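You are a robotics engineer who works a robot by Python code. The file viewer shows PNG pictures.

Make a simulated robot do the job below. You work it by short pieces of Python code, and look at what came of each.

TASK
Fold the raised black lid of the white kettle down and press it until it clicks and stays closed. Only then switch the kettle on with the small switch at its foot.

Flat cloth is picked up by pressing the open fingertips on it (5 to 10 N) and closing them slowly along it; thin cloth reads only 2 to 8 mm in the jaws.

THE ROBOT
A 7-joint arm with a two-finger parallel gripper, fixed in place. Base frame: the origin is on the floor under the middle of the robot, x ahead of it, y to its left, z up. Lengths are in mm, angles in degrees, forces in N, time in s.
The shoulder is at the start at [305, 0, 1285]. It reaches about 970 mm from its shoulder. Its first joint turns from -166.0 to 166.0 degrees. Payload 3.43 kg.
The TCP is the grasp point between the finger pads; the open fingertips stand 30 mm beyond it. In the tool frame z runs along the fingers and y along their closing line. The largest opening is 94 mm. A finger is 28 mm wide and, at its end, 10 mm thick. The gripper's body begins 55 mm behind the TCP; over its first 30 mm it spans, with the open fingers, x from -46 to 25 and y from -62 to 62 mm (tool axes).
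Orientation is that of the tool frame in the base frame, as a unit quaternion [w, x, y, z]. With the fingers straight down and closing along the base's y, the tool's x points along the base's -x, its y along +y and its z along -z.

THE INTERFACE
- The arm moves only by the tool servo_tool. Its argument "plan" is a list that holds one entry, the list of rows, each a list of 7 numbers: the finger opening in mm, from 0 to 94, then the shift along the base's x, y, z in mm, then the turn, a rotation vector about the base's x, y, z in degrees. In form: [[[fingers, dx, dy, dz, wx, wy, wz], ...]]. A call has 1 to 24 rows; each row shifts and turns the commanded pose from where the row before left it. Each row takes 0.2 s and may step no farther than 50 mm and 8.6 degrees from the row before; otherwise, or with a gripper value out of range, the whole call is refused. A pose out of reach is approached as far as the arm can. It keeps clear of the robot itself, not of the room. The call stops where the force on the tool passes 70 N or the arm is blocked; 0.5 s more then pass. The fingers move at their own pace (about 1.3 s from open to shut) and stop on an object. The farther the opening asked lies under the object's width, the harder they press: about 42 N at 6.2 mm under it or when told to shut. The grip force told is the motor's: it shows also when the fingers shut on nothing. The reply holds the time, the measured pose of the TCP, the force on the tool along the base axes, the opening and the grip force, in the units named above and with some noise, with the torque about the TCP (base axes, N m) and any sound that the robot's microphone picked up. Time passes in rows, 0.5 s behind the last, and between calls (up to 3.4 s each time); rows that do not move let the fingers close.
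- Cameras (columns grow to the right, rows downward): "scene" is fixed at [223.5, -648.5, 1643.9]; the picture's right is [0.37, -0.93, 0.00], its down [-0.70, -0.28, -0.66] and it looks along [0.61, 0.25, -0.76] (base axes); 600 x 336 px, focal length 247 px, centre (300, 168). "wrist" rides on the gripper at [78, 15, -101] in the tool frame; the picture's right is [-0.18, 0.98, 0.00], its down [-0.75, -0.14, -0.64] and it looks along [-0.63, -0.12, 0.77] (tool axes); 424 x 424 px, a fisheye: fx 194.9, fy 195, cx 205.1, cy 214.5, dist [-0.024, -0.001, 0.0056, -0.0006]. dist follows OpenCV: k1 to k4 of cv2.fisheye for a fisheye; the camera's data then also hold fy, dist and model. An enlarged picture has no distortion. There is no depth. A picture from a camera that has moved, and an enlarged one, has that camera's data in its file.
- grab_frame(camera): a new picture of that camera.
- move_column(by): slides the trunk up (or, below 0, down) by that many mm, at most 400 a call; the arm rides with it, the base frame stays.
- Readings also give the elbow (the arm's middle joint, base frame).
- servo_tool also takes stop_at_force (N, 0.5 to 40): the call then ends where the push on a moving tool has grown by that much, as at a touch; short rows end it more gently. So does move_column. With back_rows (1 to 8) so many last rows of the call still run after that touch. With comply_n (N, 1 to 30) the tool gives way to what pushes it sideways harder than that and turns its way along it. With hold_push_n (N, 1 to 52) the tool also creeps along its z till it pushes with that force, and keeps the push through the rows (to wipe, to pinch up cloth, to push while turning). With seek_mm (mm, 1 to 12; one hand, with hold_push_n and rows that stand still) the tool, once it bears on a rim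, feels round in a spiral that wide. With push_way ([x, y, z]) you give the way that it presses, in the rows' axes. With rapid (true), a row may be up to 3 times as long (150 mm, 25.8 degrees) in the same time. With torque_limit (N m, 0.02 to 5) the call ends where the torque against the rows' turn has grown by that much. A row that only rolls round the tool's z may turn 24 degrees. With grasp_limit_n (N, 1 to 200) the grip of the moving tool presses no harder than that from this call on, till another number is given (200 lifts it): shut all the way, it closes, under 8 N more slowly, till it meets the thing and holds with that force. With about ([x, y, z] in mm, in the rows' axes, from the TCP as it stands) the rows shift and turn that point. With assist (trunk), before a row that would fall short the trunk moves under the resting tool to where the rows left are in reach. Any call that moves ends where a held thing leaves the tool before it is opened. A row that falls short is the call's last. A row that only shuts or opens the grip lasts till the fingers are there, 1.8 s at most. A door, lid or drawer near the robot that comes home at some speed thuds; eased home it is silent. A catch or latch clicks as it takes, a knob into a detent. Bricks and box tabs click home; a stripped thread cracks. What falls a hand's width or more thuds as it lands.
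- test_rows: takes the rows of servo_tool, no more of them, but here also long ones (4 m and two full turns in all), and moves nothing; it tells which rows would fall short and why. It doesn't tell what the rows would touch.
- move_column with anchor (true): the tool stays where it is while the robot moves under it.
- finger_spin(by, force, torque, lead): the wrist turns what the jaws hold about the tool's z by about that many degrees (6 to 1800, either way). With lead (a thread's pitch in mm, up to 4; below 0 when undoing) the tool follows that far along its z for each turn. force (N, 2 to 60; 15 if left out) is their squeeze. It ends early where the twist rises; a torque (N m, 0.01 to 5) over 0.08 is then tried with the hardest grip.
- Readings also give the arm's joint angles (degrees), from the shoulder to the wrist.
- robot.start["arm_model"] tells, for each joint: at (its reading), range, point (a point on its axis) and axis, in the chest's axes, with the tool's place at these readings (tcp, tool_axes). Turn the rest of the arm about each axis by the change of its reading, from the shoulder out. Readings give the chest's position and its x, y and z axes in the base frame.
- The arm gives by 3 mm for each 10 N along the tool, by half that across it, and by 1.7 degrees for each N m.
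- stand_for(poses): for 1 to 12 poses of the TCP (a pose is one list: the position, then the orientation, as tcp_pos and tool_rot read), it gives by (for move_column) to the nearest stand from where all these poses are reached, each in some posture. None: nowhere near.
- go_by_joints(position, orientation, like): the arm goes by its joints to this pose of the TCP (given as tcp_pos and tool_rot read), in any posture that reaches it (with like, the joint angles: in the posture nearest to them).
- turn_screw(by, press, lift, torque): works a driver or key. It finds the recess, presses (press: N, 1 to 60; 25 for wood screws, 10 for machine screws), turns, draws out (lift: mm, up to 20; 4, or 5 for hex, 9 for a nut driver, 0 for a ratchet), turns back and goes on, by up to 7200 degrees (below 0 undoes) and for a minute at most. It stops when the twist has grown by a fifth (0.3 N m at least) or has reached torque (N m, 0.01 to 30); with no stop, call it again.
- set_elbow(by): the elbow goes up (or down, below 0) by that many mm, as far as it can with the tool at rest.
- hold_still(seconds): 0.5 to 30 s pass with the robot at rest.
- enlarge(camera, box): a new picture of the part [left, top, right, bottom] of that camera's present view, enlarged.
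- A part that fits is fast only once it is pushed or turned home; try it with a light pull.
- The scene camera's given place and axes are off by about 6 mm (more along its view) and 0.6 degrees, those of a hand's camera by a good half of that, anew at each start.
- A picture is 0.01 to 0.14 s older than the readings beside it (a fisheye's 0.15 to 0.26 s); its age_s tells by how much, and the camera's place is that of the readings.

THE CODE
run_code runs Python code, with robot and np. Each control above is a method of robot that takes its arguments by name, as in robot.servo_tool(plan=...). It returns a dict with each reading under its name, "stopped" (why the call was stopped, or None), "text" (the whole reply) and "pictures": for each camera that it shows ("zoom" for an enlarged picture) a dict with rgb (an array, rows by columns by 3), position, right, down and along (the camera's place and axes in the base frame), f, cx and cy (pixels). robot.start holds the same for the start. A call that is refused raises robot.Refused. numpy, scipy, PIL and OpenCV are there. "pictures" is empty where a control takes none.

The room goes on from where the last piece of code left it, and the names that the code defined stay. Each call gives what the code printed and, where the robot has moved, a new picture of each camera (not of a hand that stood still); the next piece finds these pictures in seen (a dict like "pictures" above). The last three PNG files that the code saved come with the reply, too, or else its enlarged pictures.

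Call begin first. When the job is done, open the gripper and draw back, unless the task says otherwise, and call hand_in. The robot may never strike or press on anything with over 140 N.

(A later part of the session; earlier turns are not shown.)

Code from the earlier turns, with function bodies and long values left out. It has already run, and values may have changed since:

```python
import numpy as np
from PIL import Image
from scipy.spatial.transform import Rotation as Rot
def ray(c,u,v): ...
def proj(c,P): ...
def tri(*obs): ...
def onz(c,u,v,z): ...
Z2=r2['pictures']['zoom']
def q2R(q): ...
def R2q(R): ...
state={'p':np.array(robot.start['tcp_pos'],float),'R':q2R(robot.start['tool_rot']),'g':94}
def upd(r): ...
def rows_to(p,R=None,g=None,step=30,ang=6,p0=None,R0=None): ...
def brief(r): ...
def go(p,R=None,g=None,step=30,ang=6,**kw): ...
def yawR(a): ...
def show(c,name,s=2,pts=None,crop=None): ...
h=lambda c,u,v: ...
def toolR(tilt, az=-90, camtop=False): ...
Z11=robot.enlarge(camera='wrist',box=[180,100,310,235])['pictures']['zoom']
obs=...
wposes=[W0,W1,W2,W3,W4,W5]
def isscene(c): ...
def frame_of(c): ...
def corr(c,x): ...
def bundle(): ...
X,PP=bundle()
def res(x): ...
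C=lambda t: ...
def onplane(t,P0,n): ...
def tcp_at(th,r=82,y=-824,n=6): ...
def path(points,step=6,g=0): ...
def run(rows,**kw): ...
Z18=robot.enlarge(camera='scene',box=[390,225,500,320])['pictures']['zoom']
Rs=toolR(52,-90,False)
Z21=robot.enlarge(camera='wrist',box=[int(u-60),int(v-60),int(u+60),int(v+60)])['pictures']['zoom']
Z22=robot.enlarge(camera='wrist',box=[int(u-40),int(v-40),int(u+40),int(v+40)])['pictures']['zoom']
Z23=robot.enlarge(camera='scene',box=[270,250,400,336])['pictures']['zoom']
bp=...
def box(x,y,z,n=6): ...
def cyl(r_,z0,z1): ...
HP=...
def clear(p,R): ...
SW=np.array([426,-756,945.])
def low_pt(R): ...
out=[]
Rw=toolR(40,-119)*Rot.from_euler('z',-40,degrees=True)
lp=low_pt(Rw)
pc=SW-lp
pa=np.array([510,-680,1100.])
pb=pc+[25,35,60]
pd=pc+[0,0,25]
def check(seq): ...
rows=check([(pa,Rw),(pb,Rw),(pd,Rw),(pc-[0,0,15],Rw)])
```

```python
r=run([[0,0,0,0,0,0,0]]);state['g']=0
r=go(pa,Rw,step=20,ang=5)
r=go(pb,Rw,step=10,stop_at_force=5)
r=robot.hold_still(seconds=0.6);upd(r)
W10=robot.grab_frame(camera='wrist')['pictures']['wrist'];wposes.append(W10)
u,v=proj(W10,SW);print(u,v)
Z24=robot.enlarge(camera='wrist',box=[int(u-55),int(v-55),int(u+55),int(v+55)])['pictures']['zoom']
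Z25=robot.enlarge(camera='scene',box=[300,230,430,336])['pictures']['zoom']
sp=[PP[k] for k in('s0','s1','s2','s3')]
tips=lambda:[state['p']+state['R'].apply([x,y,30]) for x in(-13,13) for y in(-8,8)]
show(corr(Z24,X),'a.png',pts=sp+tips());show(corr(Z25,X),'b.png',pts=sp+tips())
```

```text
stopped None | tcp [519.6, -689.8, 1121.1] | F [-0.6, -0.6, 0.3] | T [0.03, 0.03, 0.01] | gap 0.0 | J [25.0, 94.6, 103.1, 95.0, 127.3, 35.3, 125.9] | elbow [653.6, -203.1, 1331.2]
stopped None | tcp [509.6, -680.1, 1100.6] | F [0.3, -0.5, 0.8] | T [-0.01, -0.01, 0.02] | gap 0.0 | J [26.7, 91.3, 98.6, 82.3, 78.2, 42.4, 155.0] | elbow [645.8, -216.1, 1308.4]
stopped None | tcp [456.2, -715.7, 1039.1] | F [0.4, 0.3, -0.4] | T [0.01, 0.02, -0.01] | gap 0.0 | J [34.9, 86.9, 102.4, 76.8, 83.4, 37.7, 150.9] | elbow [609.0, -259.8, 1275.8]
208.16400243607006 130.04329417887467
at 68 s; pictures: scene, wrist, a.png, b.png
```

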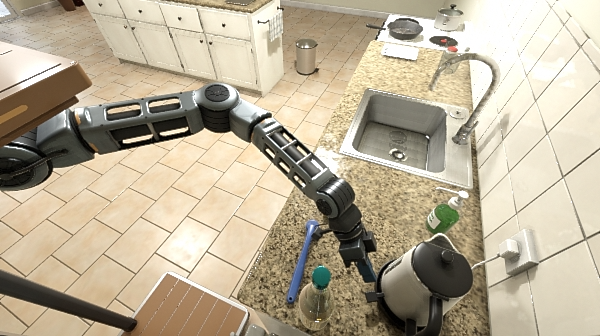

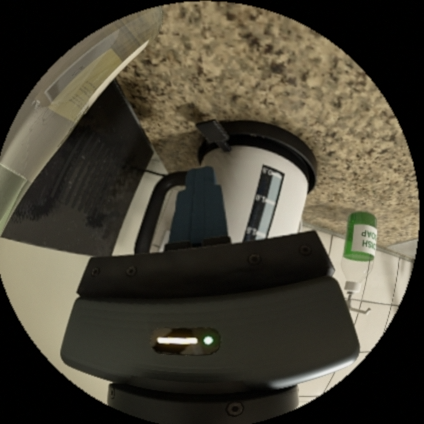

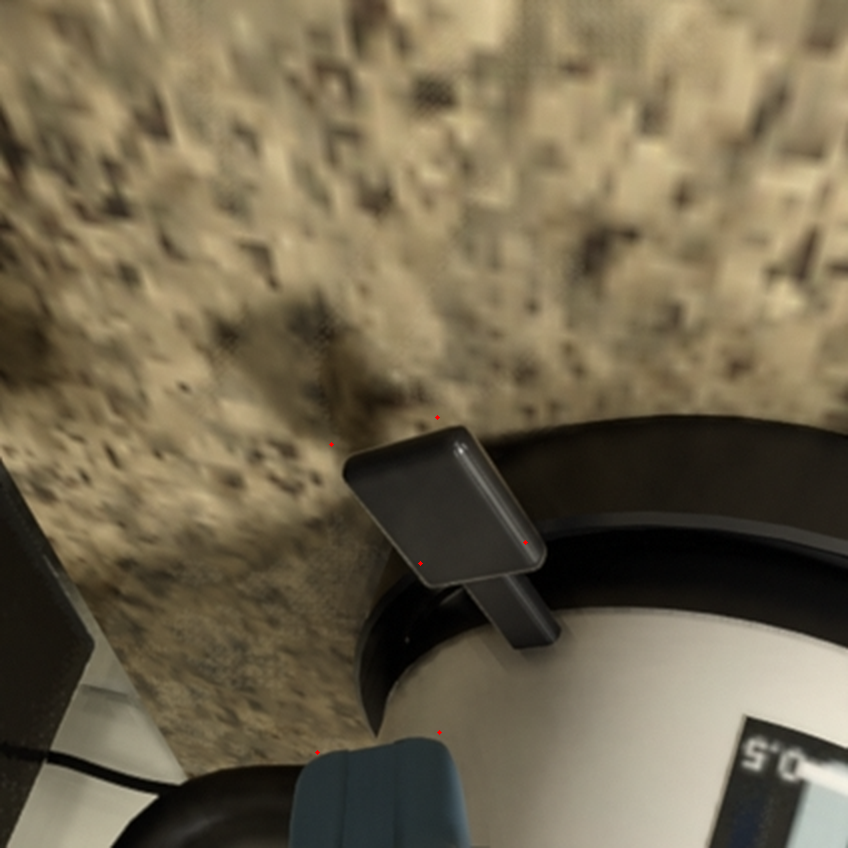

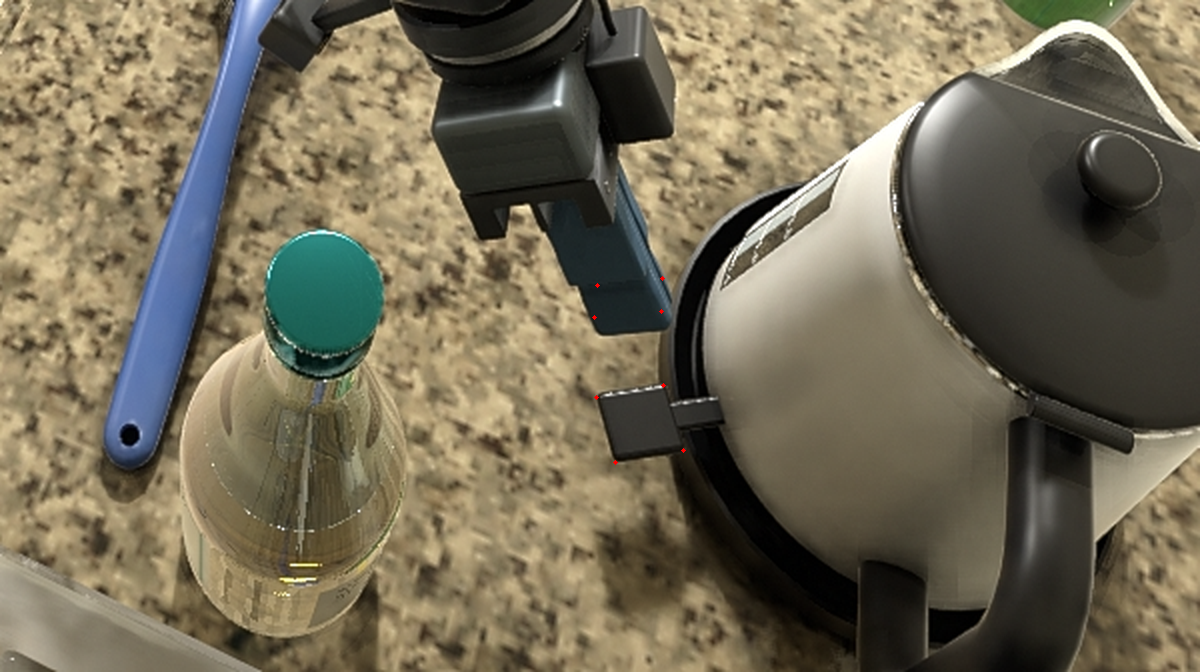

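```python
r=go(pc+[2,0,25],Rw,step=8,stop_at_force=4)
r=robot.hold_still(seconds=0.6);upd(r);brief(r)
W11=robot.grab_frame(camera='wrist')['pictures']['wrist'];wposes.append(W11)
u,v=proj(W11,SW);print(u,v)
Z26=robot.enlarge(camera='wrist',box=[int(u-45),int(v-35),int(u+45),int(v+55)])['pictures']['zoom']
Z27=robot.enlarge(camera='scene',box=[320,255,420,320])['pictures']['zoom']
show(corr(Z26,X),'a.png',pts=sp+tips());show(corr(Z27,X),'b.png',pts=sp+tips())
```

```text
stopped None | tcp [435.1, -748.7, 1001.1] | F [-0.6, 1.2, 0.3] | T [0.03, 0.01, -0.02] | gap 0.0 | J [41.8, 82.6, 101.7, 66.7, 82.2, 37.6, 155.2] | elbow [578.6, -295.2, 1245.4]
stopped None | tcp [434.7, -749.1, 1001.1] | F [-0.6, 0.1, -0.1] | T [0.0, 0.01, 0.01] | gap 0.0 | J [41.9, 82.6, 101.7, 66.6, 82.2, 37.6, 155.2] | elbow [574.6, -294.5, 1249.1]
218.49289502826446 141.43616747414148
at 71 s; pictures: scene, wrist, a.png, b.png
```

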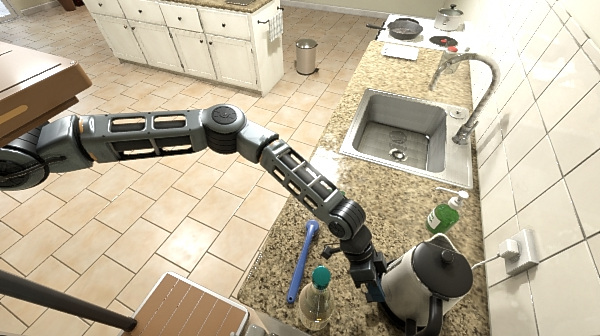

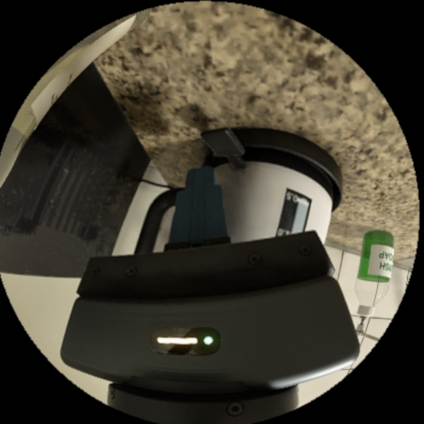

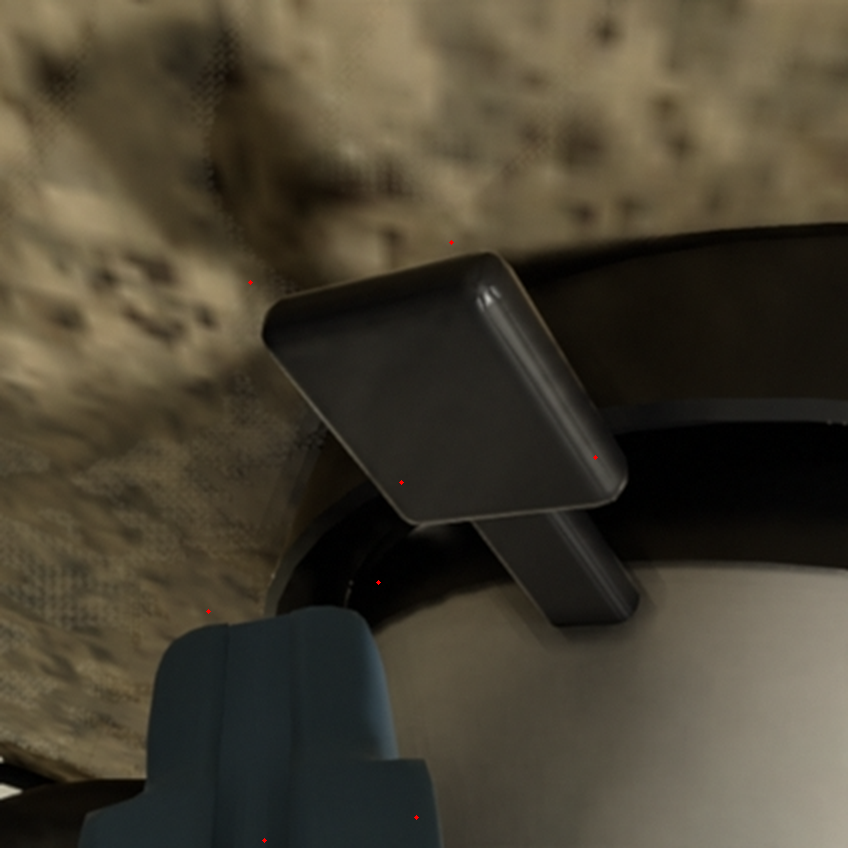

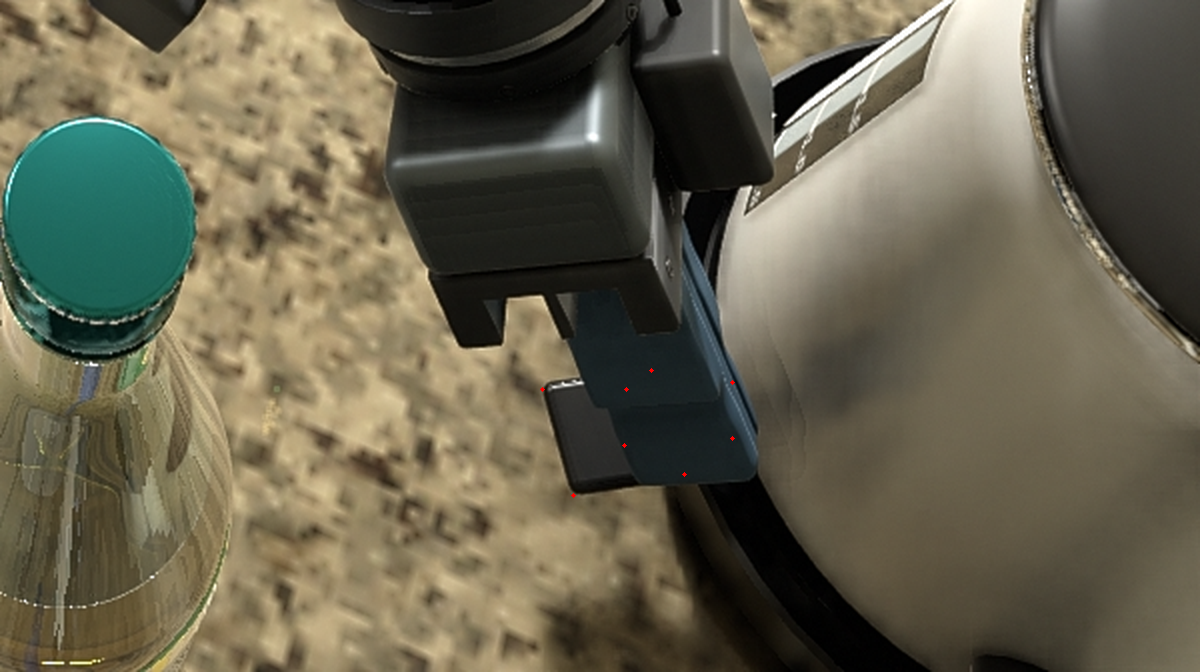

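```python
pad=np.array([tri(C(h(Z26,*a)),C(h(Z25,*b)))[0] for a,b in zip([(487,297),(265,340),(412,523),(618,497)],[(597,396),(615,461),(683,449),(664,385)])])
print(pad,pad.mean(0))
t1=tri(C(h(Z26,170,635)),C(h(Z27,635,484)));print('tip(+x,-y)',t1,'model',state['p']+state['R'].apply([13,-8,30]))
for x in(13,-13):
  for y in(-8,8):print(x,y,state['R'].apply([x,y,30]).round(1))
lowest=t1[0]+state['R'].apply([0,15,0]);print('lowest corner',lowest,'to centre',pad.mean(0)-lowest)
```

```text
[[ 430.7 -739.8  946.5]
 [ 409.2 -751.9  946.6]
 [ 423.7 -776.1  947.4]
 [ 445.  -764.1  946.6]] [ 427.15  -757.975  946.775]
tip(+x,-y) (array([ 408.5, -760.7,  975. ]), [1.6, 1.6]) model [ 414.49158181 -755.61220987  974.98083162]
13 -8 [-20.2  -6.5 -26.1]
13 8 [ -5.7  -5.5 -32.7]
-13 -8 [-12.9 -28.  -13.4]
-13 8 [  1.6 -27.  -20.1]
lowest corner [ 422.1288598  -759.73593227  968.809301  ] to centre [  5.0211402    1.76093227 -22.034301  ]
at 71 s; pictures: none, as the robot has not moved
```

```python
r=run([[0,4,4,0,0,0,0],[0,0,0,-6,0,0,0],[0,0,0,-6,0,0,0]],stop_at_force=3)
if not r['stopped']:
    r=run([[0,0,0,-1.5,0,0,0]]*9,stop_at_force=2.5)
r=robot.hold_still(seconds=0.6);upd(r);brief(r)
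Z28=robot.enlarge(camera='wrist',box=[165,115,265,215])['pictures']['zoom']
Z29=robot.enlarge(camera='scene',box=[320,255,420,320])['pictures']['zoom']
```

```text
stopped None | tcp [438.2, -744.8, 988.5] | F [0.5, -0.5, 0.3] | T [0.01, 0.0, -0.02] | gap 0.0 | J [41.3, 81.6, 102.1, 66.7, 82.6, 36.9, 155.8] | elbow [576.0, -291.7, 1238.3]
stopped stopped in row 7: the force on the tool changed by as much as was asked; the commanded pose now lies on the row's line, as far along as the tool got | tcp [438.2, -745.2, 985.2] | F [0.1, 0.6, 1.7] | T [0.01, -0.01, -0.01] | gap 0.0 | J [41.6, 81.0, 102.0, 65.9, 82.6, 36.7, 156.5] | elbow [575.4, -291.1, 1232.5]
   >> heard: click
stopped None | tcp [438.2, -745.2, 985.1] | F [0.7, 0.2, 2.1] | T [-0.02, -0.02, 0.01] | gap 0.0 | J [41.6, 81.0, 102.0, 65.9, 82.6, 36.7, 156.5] | elbow [575.4, -291.1, 1232.5]
at 74 s; pictures: scene, wrist, 120_zoom.png, 121_zoom.png
```

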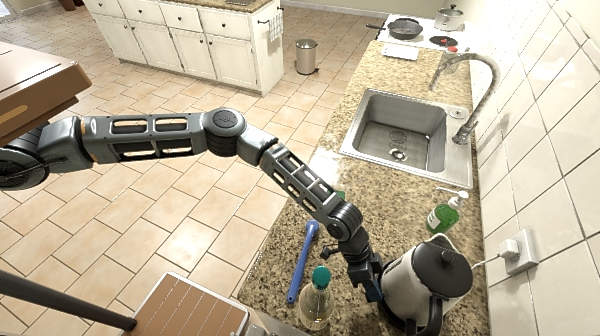

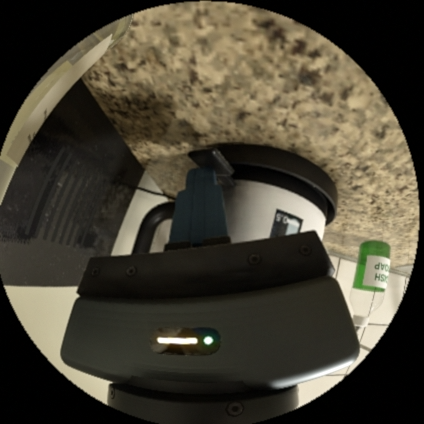

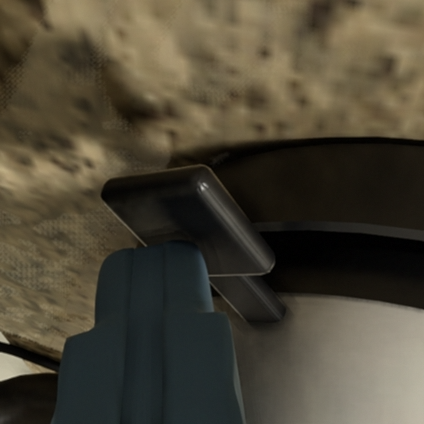

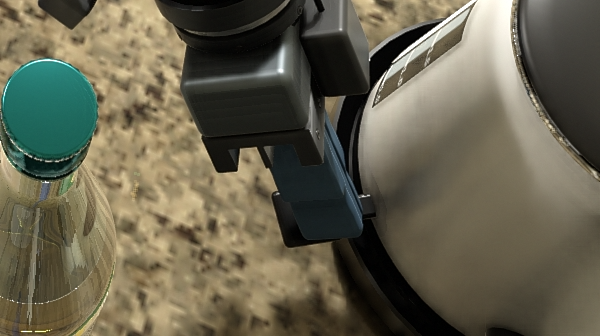

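```python
W12=seen['wrist'];wposes.append(W12)
show(corr(Z28,X),'a.png',pts=list(pad));show(corr(Z29,X),'b.png',pts=list(pad))
for P,a in zip(pad[[0,1,3]],[(203,186),(102,195),(270,270)]):
    print(P,proj(corr(Z28,X),P).round(1),a, (proj(corr(Z28,X),P-[0,0,1])-proj(corr(Z28,X),P)).round(1))
```

```text
[ 430.7 -739.8  946.5] [192.4 179.8] (203, 186) [ 1.7 -4.6]
[ 409.2 -751.9  946.6] [ 94.8 191.8] (102, 195) [ 1.7 -4.2]
[ 445.  -764.1  946.6] [263.9 264.9] (270, 270) [ 1.4 -4.1]
at 74 s; pictures: a.png, b.png
```

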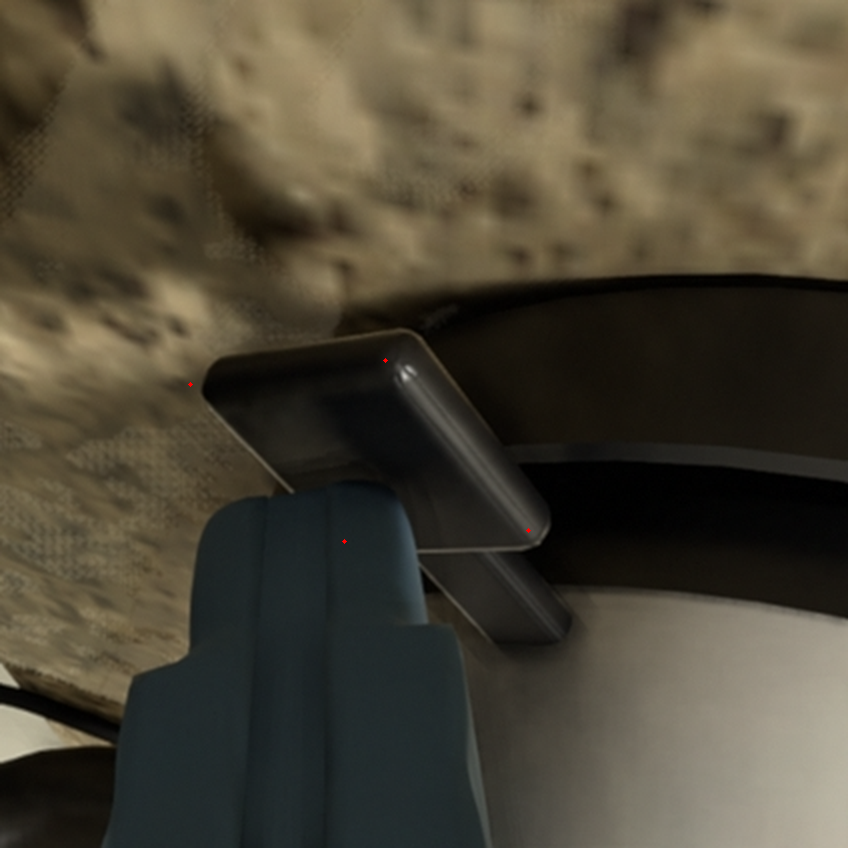

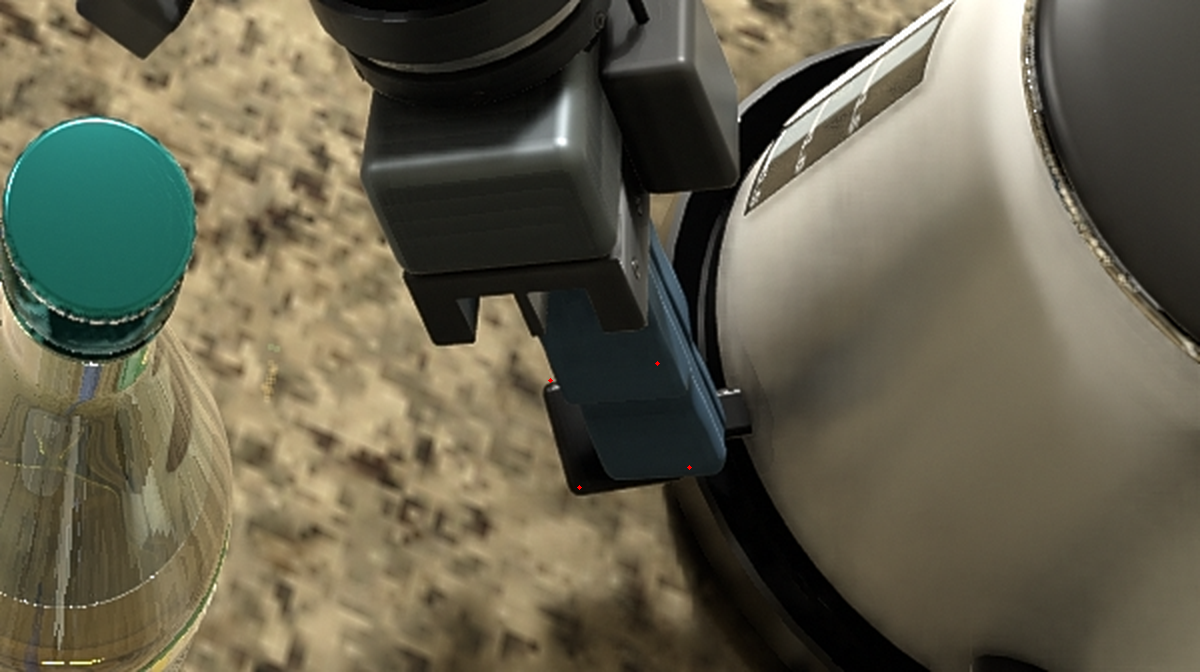

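```python
r=run([[0,0,0,4,0,0,0]]*3)
r=go(pb,Rw,step=10)
r=robot.hold_still(seconds=0.8);upd(r);brief(r)
Z30=robot.enlarge(camera='scene',box=[300,230,430,336])['pictures']['zoom']
Z31=robot.enlarge(camera='wrist',box=[153,75,263,185])['pictures']['zoom']
def crop(c,b,s=6):return np.array(Image.fromarray(c['rgb']).crop(b).resize(((b[2]-b[0])*s,(b[3]-b[1])*s),Image.LANCZOS))
b=(285,170,385,250)
Image.fromarray(np.hstack([crop(Z25,b),crop(Z30,b)])).save('a.png')
Image.fromarray(np.hstack([Z24['rgb'],Z31['rgb']])).resize((1696,848)).save('b.png')
```

```text
stopped None | tcp [439.1, -746.2, 996.3] | F [0.7, -0.3, -0.4] | T [-0.01, 0.01, 0.0] | gap 0.0 | J [41.2, 82.1, 101.8, 67.0, 82.5, 37.3, 155.5] | elbow [577.3, -291.3, 1241.7]
stopped None | tcp [457.3, -714.7, 1037.1] | F [-0.1, 0.3, 0.4] | T [-0.02, -0.04, 0.02] | gap 0.0 | J [34.6, 85.9, 101.4, 76.4, 83.0, 38.3, 152.4] | elbow [611.4, -260.8, 1267.3]
stopped None | tcp [457.5, -714.8, 1036.8] | F [0.7, 0.0, -0.4] | T [0.0, 0.0, 0.0] | gap 0.0 | J [34.7, 85.9, 101.3, 76.3, 83.0, 38.3, 152.5] | elbow [615.1, -261.6, 1270.7]
at 78 s; pictures: scene, wrist, a.png, b.png
```

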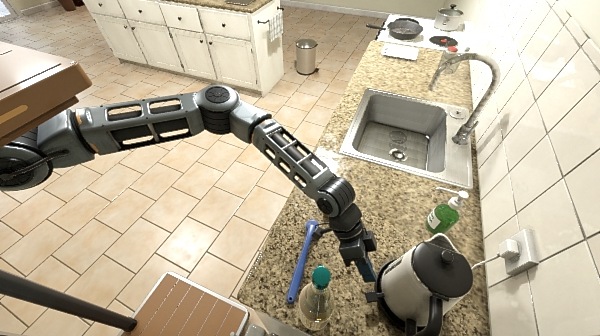

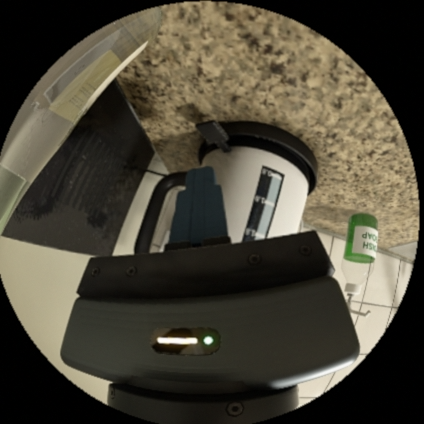

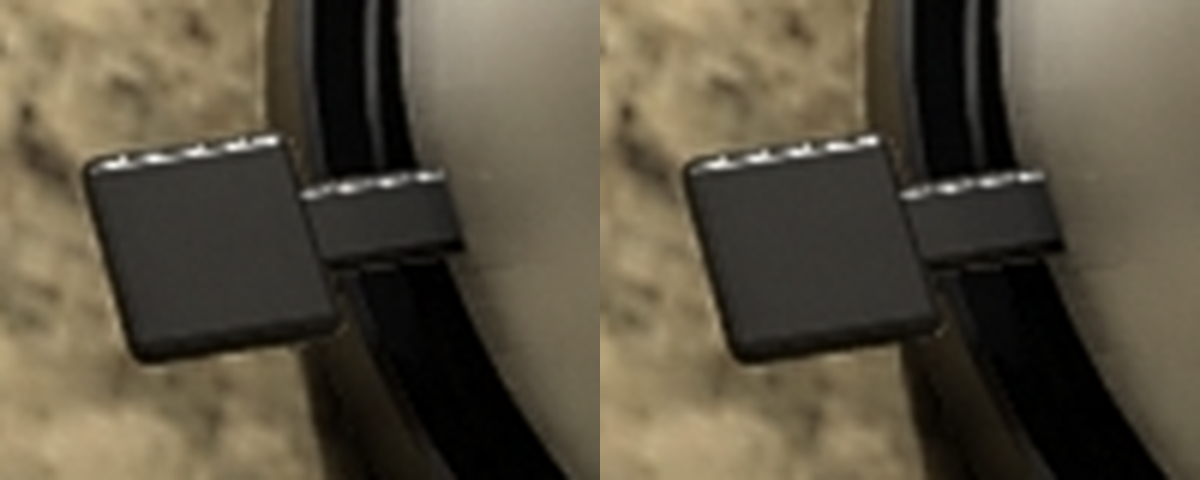

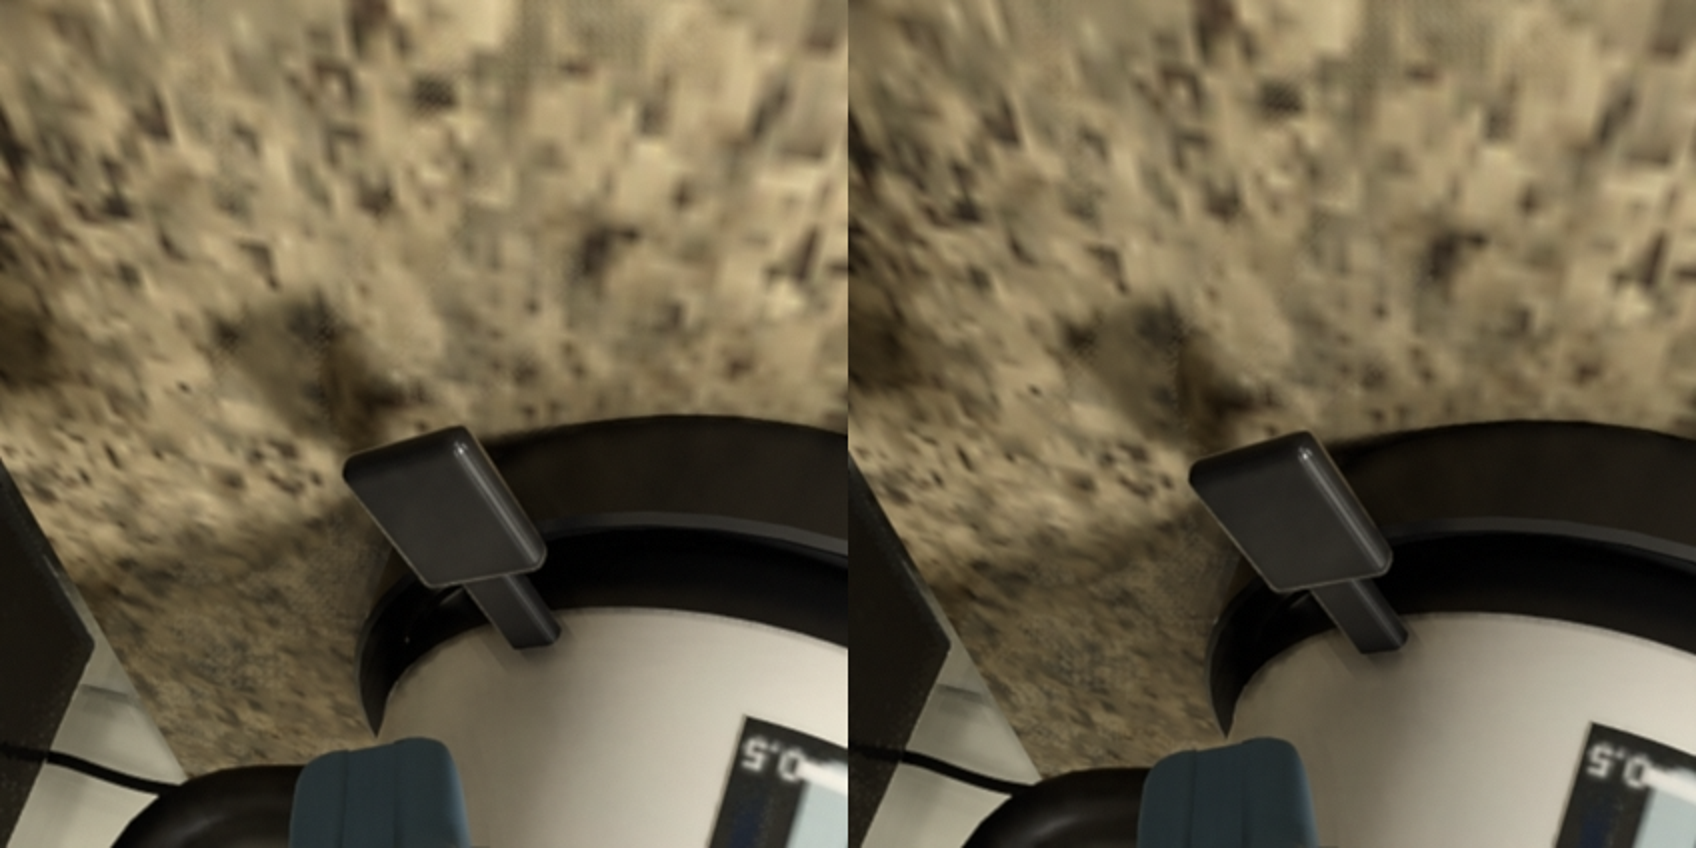

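```python
r=robot.hold_still(seconds=4);upd(r);print(r['text'])
Z32=robot.enlarge(camera='scene',box=[390,225,500,320])['pictures']['zoom']
d=np.abs(Z32['rgb'].astype(int)-Z18['rgb'].astype(int)).sum(2)
Image.fromarray(np.vstack([Z18['rgb'],Z32['rgb'],np.dstack([np.clip(d*2,0,255).astype(np.uint8)]*3)])).save('a.png')
im=Image.fromarray(Z21['rgb']).rotate(-8.0,Image.BICUBIC).rotate(180).crop((20,110,380,250)).resize((1440,560),Image.LANCZOS)
a=np.array(im).astype(float);a=(255*(a/255)**0.6).astype(np.uint8);Image.fromarray(a).save('b.png')
W13=robot.grab_frame(camera='wrist')['pictures']['wrist']
Image.fromarray(np.hstack([W10['rgb'],W13['rgb']])).resize((1696,848)).save('c.png')
```

```text
t: 81.7
tcp_pos: [457.4, -714.9, 1036.8]
tool_rot: [0.06, 0.599, 0.723, -0.339]
force: [-0.5, -1.3, 0.4]
mean force: [0.0, 0.06, -0.02]
wrist_torque: [0.04, -0.01, -0.02]
finger_gap: 0.0
gripper_force: 32.4
joint angles: [34.7, 85.9, 101.3, 76.3, 83.0, 38.3, 152.5]
elbow: [615.1, -261.6, 1270.7]
trunk travel left (down, up): [-422.0, 68.0]
chest position: [307.2, -1.5, 1304.9]
chest axes: [[1.0, 0.0, -0.0014], [0.0, 1.0, 0.0009], [0.0014, -0.0009, 1.0]]
at 82 s; pictures: scene, wrist, a.png, b.png, c.png
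```

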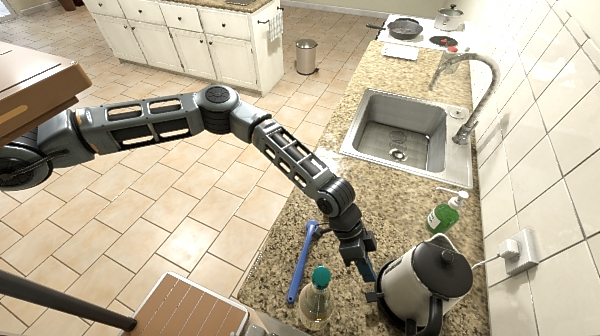

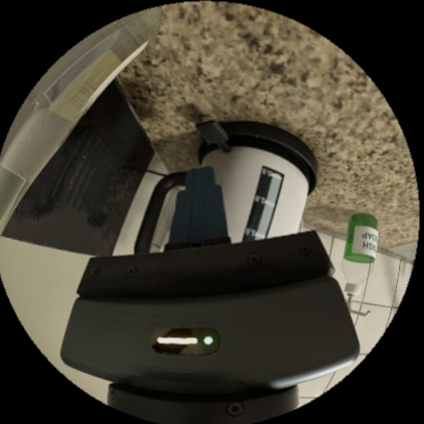

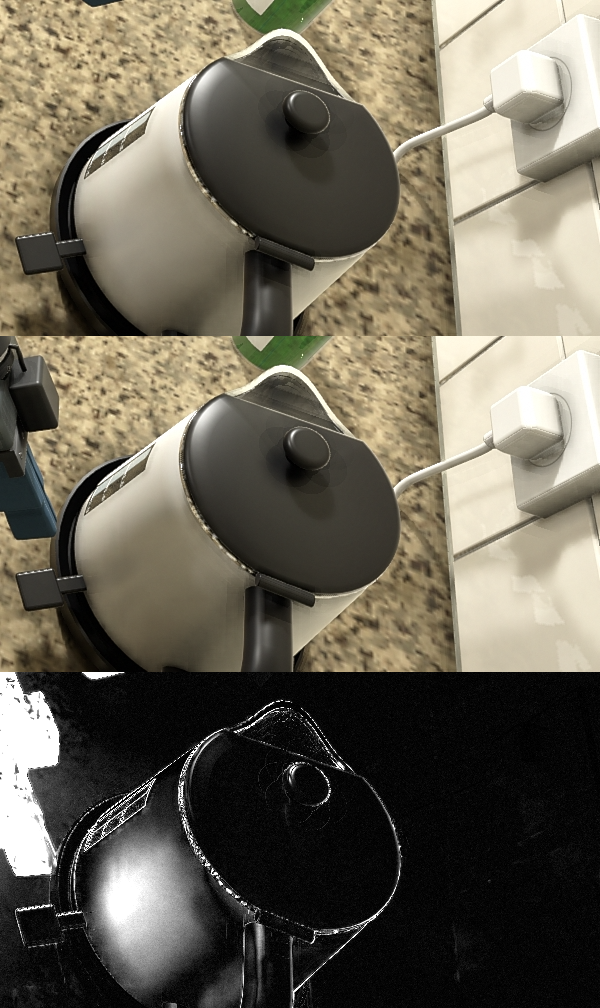

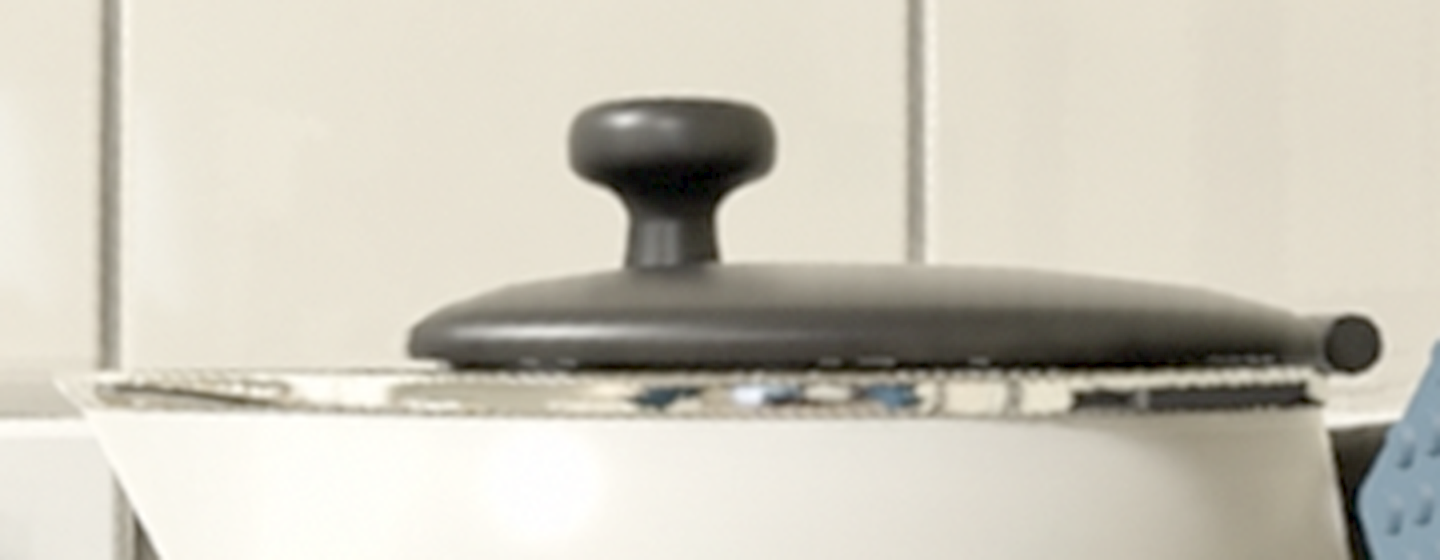

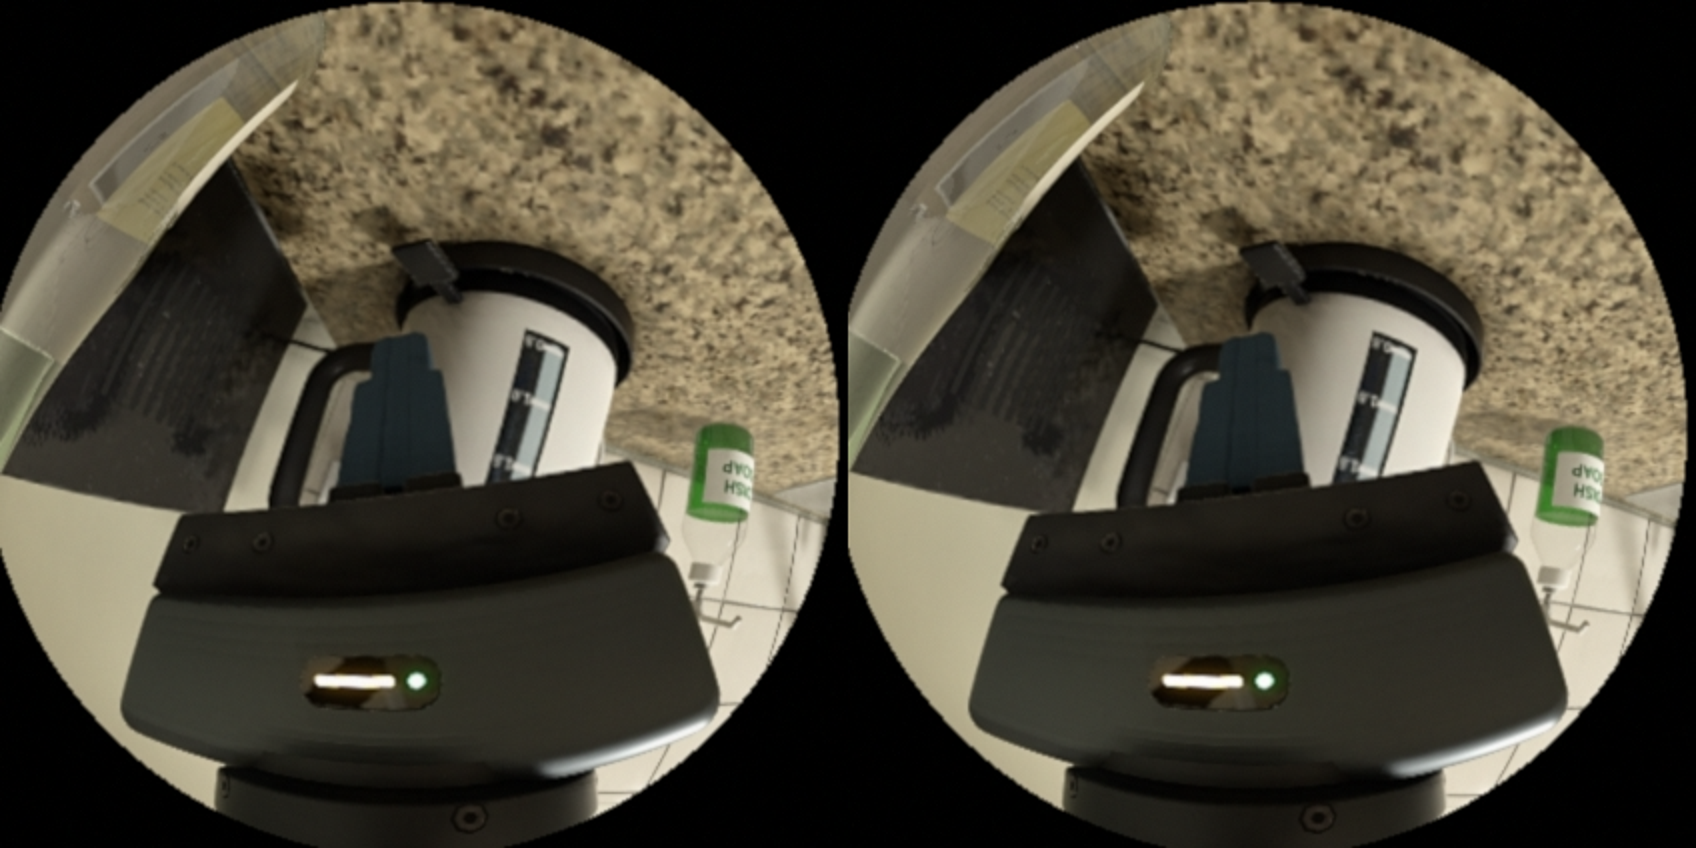

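```python
r=go([438,-745,1003],Rw,step=8,stop_at_force=4)
r=go([438,-745,990],Rw,step=4,stop_at_force=3)
log=[]
def step(dz):
    r=robot.servo_tool(plan=[[[0,0,0,dz,0,0,0]]+[[0,0,0,0,0,0,0]]*3]);upd(r)
    heard=[l for l in r['text'].splitlines() if 'heard' in l]
    print(dz,r['tcp_pos'],r.get('mean force',r['force']),r['wrist_torque'],heard,r['stopped']);log.append(r)
    return r,heard
for i in range(12):
    r,heard=step(-1)
    if heard or r.get('mean force',r['force'])[2]>7 or r['stopped']:break
Z33=robot.enlarge(camera='wrist',box=[165,115,265,215])['pictures']['zoom']
Z34=robot.enlarge(camera='scene',box=[320,255,420,320])['pictures']['zoom']
```

```text
stopped None | tcp [438.4, -744.5, 1002.5] | F [-0.5, 0.7, -0.8] | T [0.0, 0.0, -0.05] | gap 0.0 | J [40.8, 82.6, 101.6, 68.1, 83.1, 37.4, 154.5] | elbow [582.9, -288.1, 1245.4]
stopped None | tcp [437.3, -745.2, 990.6] | F [0.8, 0.3, -0.8] | T [-0.01, 0.0, -0.01] | gap 0.0 | J [41.1, 81.5, 101.9, 67.3, 83.7, 36.4, 155.2] | elbow [579.5, -289.4, 1238.3]
-1 [437.5, -745.0, 989.9] [0.14, -0.06, 0.43] [0.03, -0.01, 0.0] [] None
-1 [437.0, -745.6, 988.6] [0.27, 0.18, -0.27] [0.0, -0.04, -0.01] [] None
-1 [436.9, -746.5, 988.0] [0.16, -0.49, -0.17] [-0.04, -0.01, 0.01] [] None
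-1 [436.7, -745.1, 987.9] [-0.15, 0.02, 0.05] [0.01, 0.02, -0.01] [] None
-1 [437.4, -746.0, 985.6] [0.21, 0.08, 0.34] [-0.02, -0.02, 0.02] [] None
-1 [437.0, -743.8, 984.7] [0.22, 0.17, 0.25] [-0.02, 0.0, 0.01] [] None
-1 [436.8, -746.0, 984.6] [0.23, -0.21, 0.53] [0.01, -0.02, 0.02] [] None
-1 [437.5, -745.3, 983.1] [0.91, 0.94, 1.4] [0.0, -0.02, -0.01] [] None
-1 [436.6, -746.1, 981.5] [-0.59, 0.24, 1.13] [0.01, 0.03, -0.04] [] None
-1 [438.0, -745.3, 980.8] [0.16, -0.25, 0.6] [-0.01, -0.01, -0.01] [] None
-1 [436.0, -744.8, 979.2] [0.1, -0.31, 0.08] [0.0, -0.01, -0.01] [] None
-1 [436.8, -746.1, 978.7] [0.14, 0.09, -0.34] [-0.01, -0.01, -0.01] ['heard: click'] None
at 96 s; pictures: scene, wrist, 147_zoom.png, 148_zoom.png
```

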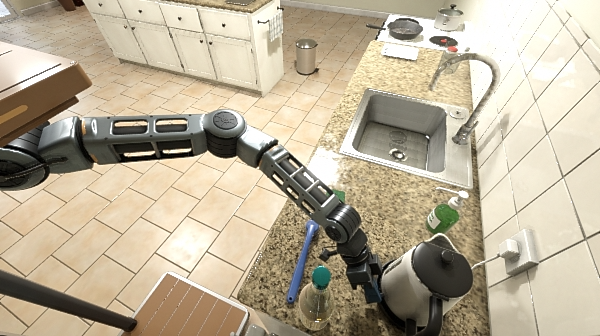

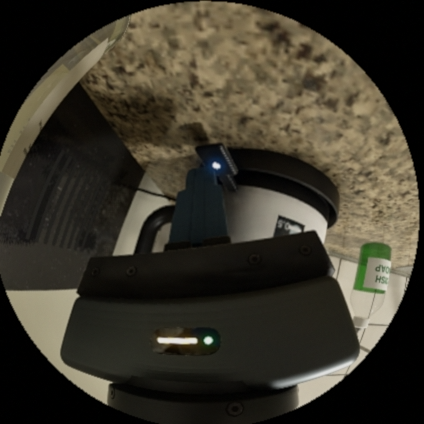

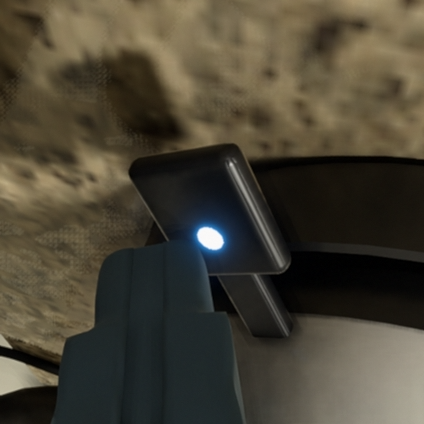

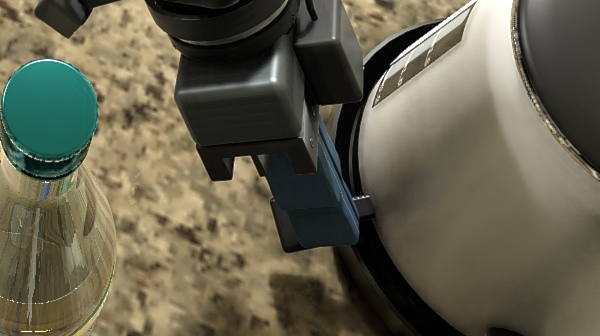

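```python
r=go([437,-745,1003],Rw,step=5)
r=go(pb,Rw,step=10)
r=robot.hold_still(seconds=1);upd(r);brief(r)
Z35=robot.enlarge(camera='wrist',box=[153,75,263,185])['pictures']['zoom']
r=go(pa,Rw,step=15)
r=go([540,-600,1230],Rs,step=20,ang=5)
r=run([[94,0,0,0,0,0,0]]);state['g']=94
r=robot.hold_still(seconds=3);upd(r);brief(r)
Z36=robot.enlarge(camera='scene',box=[350,210,530,336])['pictures']['zoom']
W14=robot.grab_frame(camera='wrist')['pictures']['wrist']
u,v=proj(W14,[470,-820,1030])
Z37=robot.enlarge(camera='wrist',box=[int(u-65),int(v-65),int(u+65),int(v+65)])['pictures']['zoom']
```

```text
stopped None | tcp [437.4, -744.7, 1003.7] | F [0.0, 0.0, -1.4] | T [0.02, -0.01, 0.0] | gap 0.0 | J [40.7, 82.5, 101.5, 68.3, 83.7, 37.0, 154.2] | elbow [581.0, -289.8, 1248.6]
stopped None | tcp [456.7, -714.4, 1036.6] | F [-0.1, -0.2, 0.4] | T [0.0, 0.0, 0.0] | gap 0.0 | J [34.8, 86.4, 101.6, 76.8, 84.2, 38.7, 150.7] | elbow [612.4, -262.8, 1274.2]
stopped None | tcp [457.0, -714.4, 1036.4] | F [-0.7, 0.3, 0.3] | T [0.01, -0.02, -0.04] | gap 0.0 | J [34.9, 86.3, 101.6, 76.7, 84.1, 38.8, 150.7] | elbow [613.9, -262.5, 1276.3]
stopped None | tcp [508.7, -680.2, 1101.5] | F [0.6, -0.2, 0.1] | T [0.0, 0.0, -0.02] | gap 0.0 | J [26.7, 90.2, 97.2, 82.1, 79.4, 43.6, 154.8] | elbow [649.7, -217.2, 1303.2]
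stopped None | tcp [540.7, -601.0, 1230.1] | F [0.6, -0.4, 0.7] | T [-0.01, 0.01, 0.0] | gap 0.0 | J [11.0, 106.4, 95.9, 110.5, 116.0, 37.4, 128.2] | elbow [678.6, -112.4, 1416.2]
stopped None | tcp [541.0, -601.3, 1230.4] | F [0.3, -1.1, 0.1] | T [0.0, 0.02, 0.0] | gap 93.5 | J [11.0, 106.5, 95.9, 110.3, 115.3, 37.2, 128.5] | elbow [678.6, -112.4, 1416.2]
stopped None | tcp [541.0, -601.2, 1230.4] | F [-0.9, -0.4, 0.2] | T [-0.01, 0.01, 0.01] | gap 93.5 | J [11.0, 106.5, 95.9, 110.3, 115.3, 37.2, 128.5] | elbow [678.6, -112.4, 1416.2]
at 108 s; pictures: scene, wrist, 153_zoom.png, 158_zoom.png, 160_zoom.png
```

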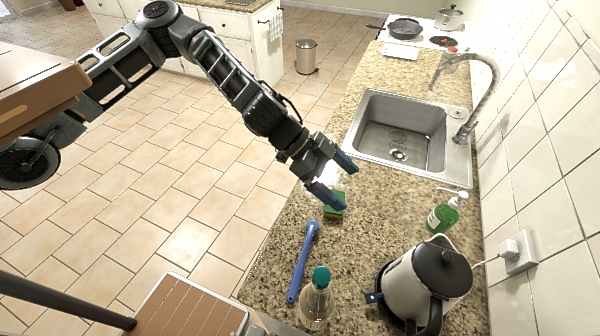

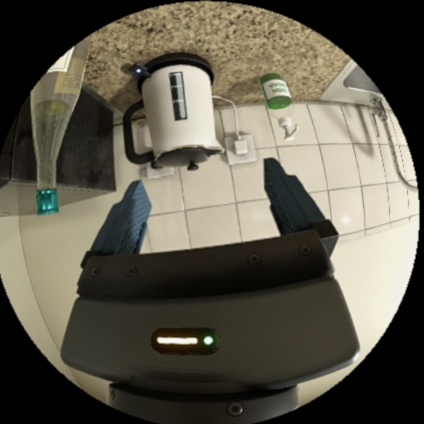

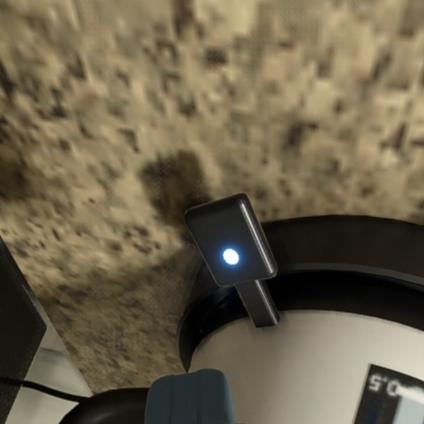

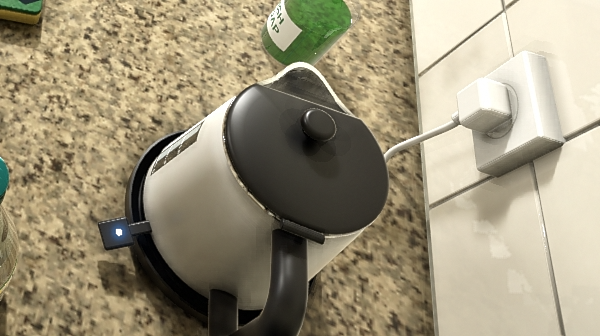

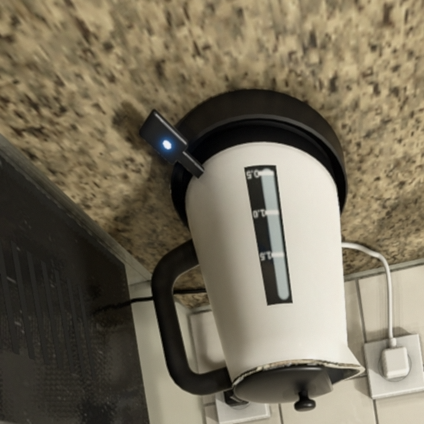

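Request:
hand_in()

```text
Handed in.
```

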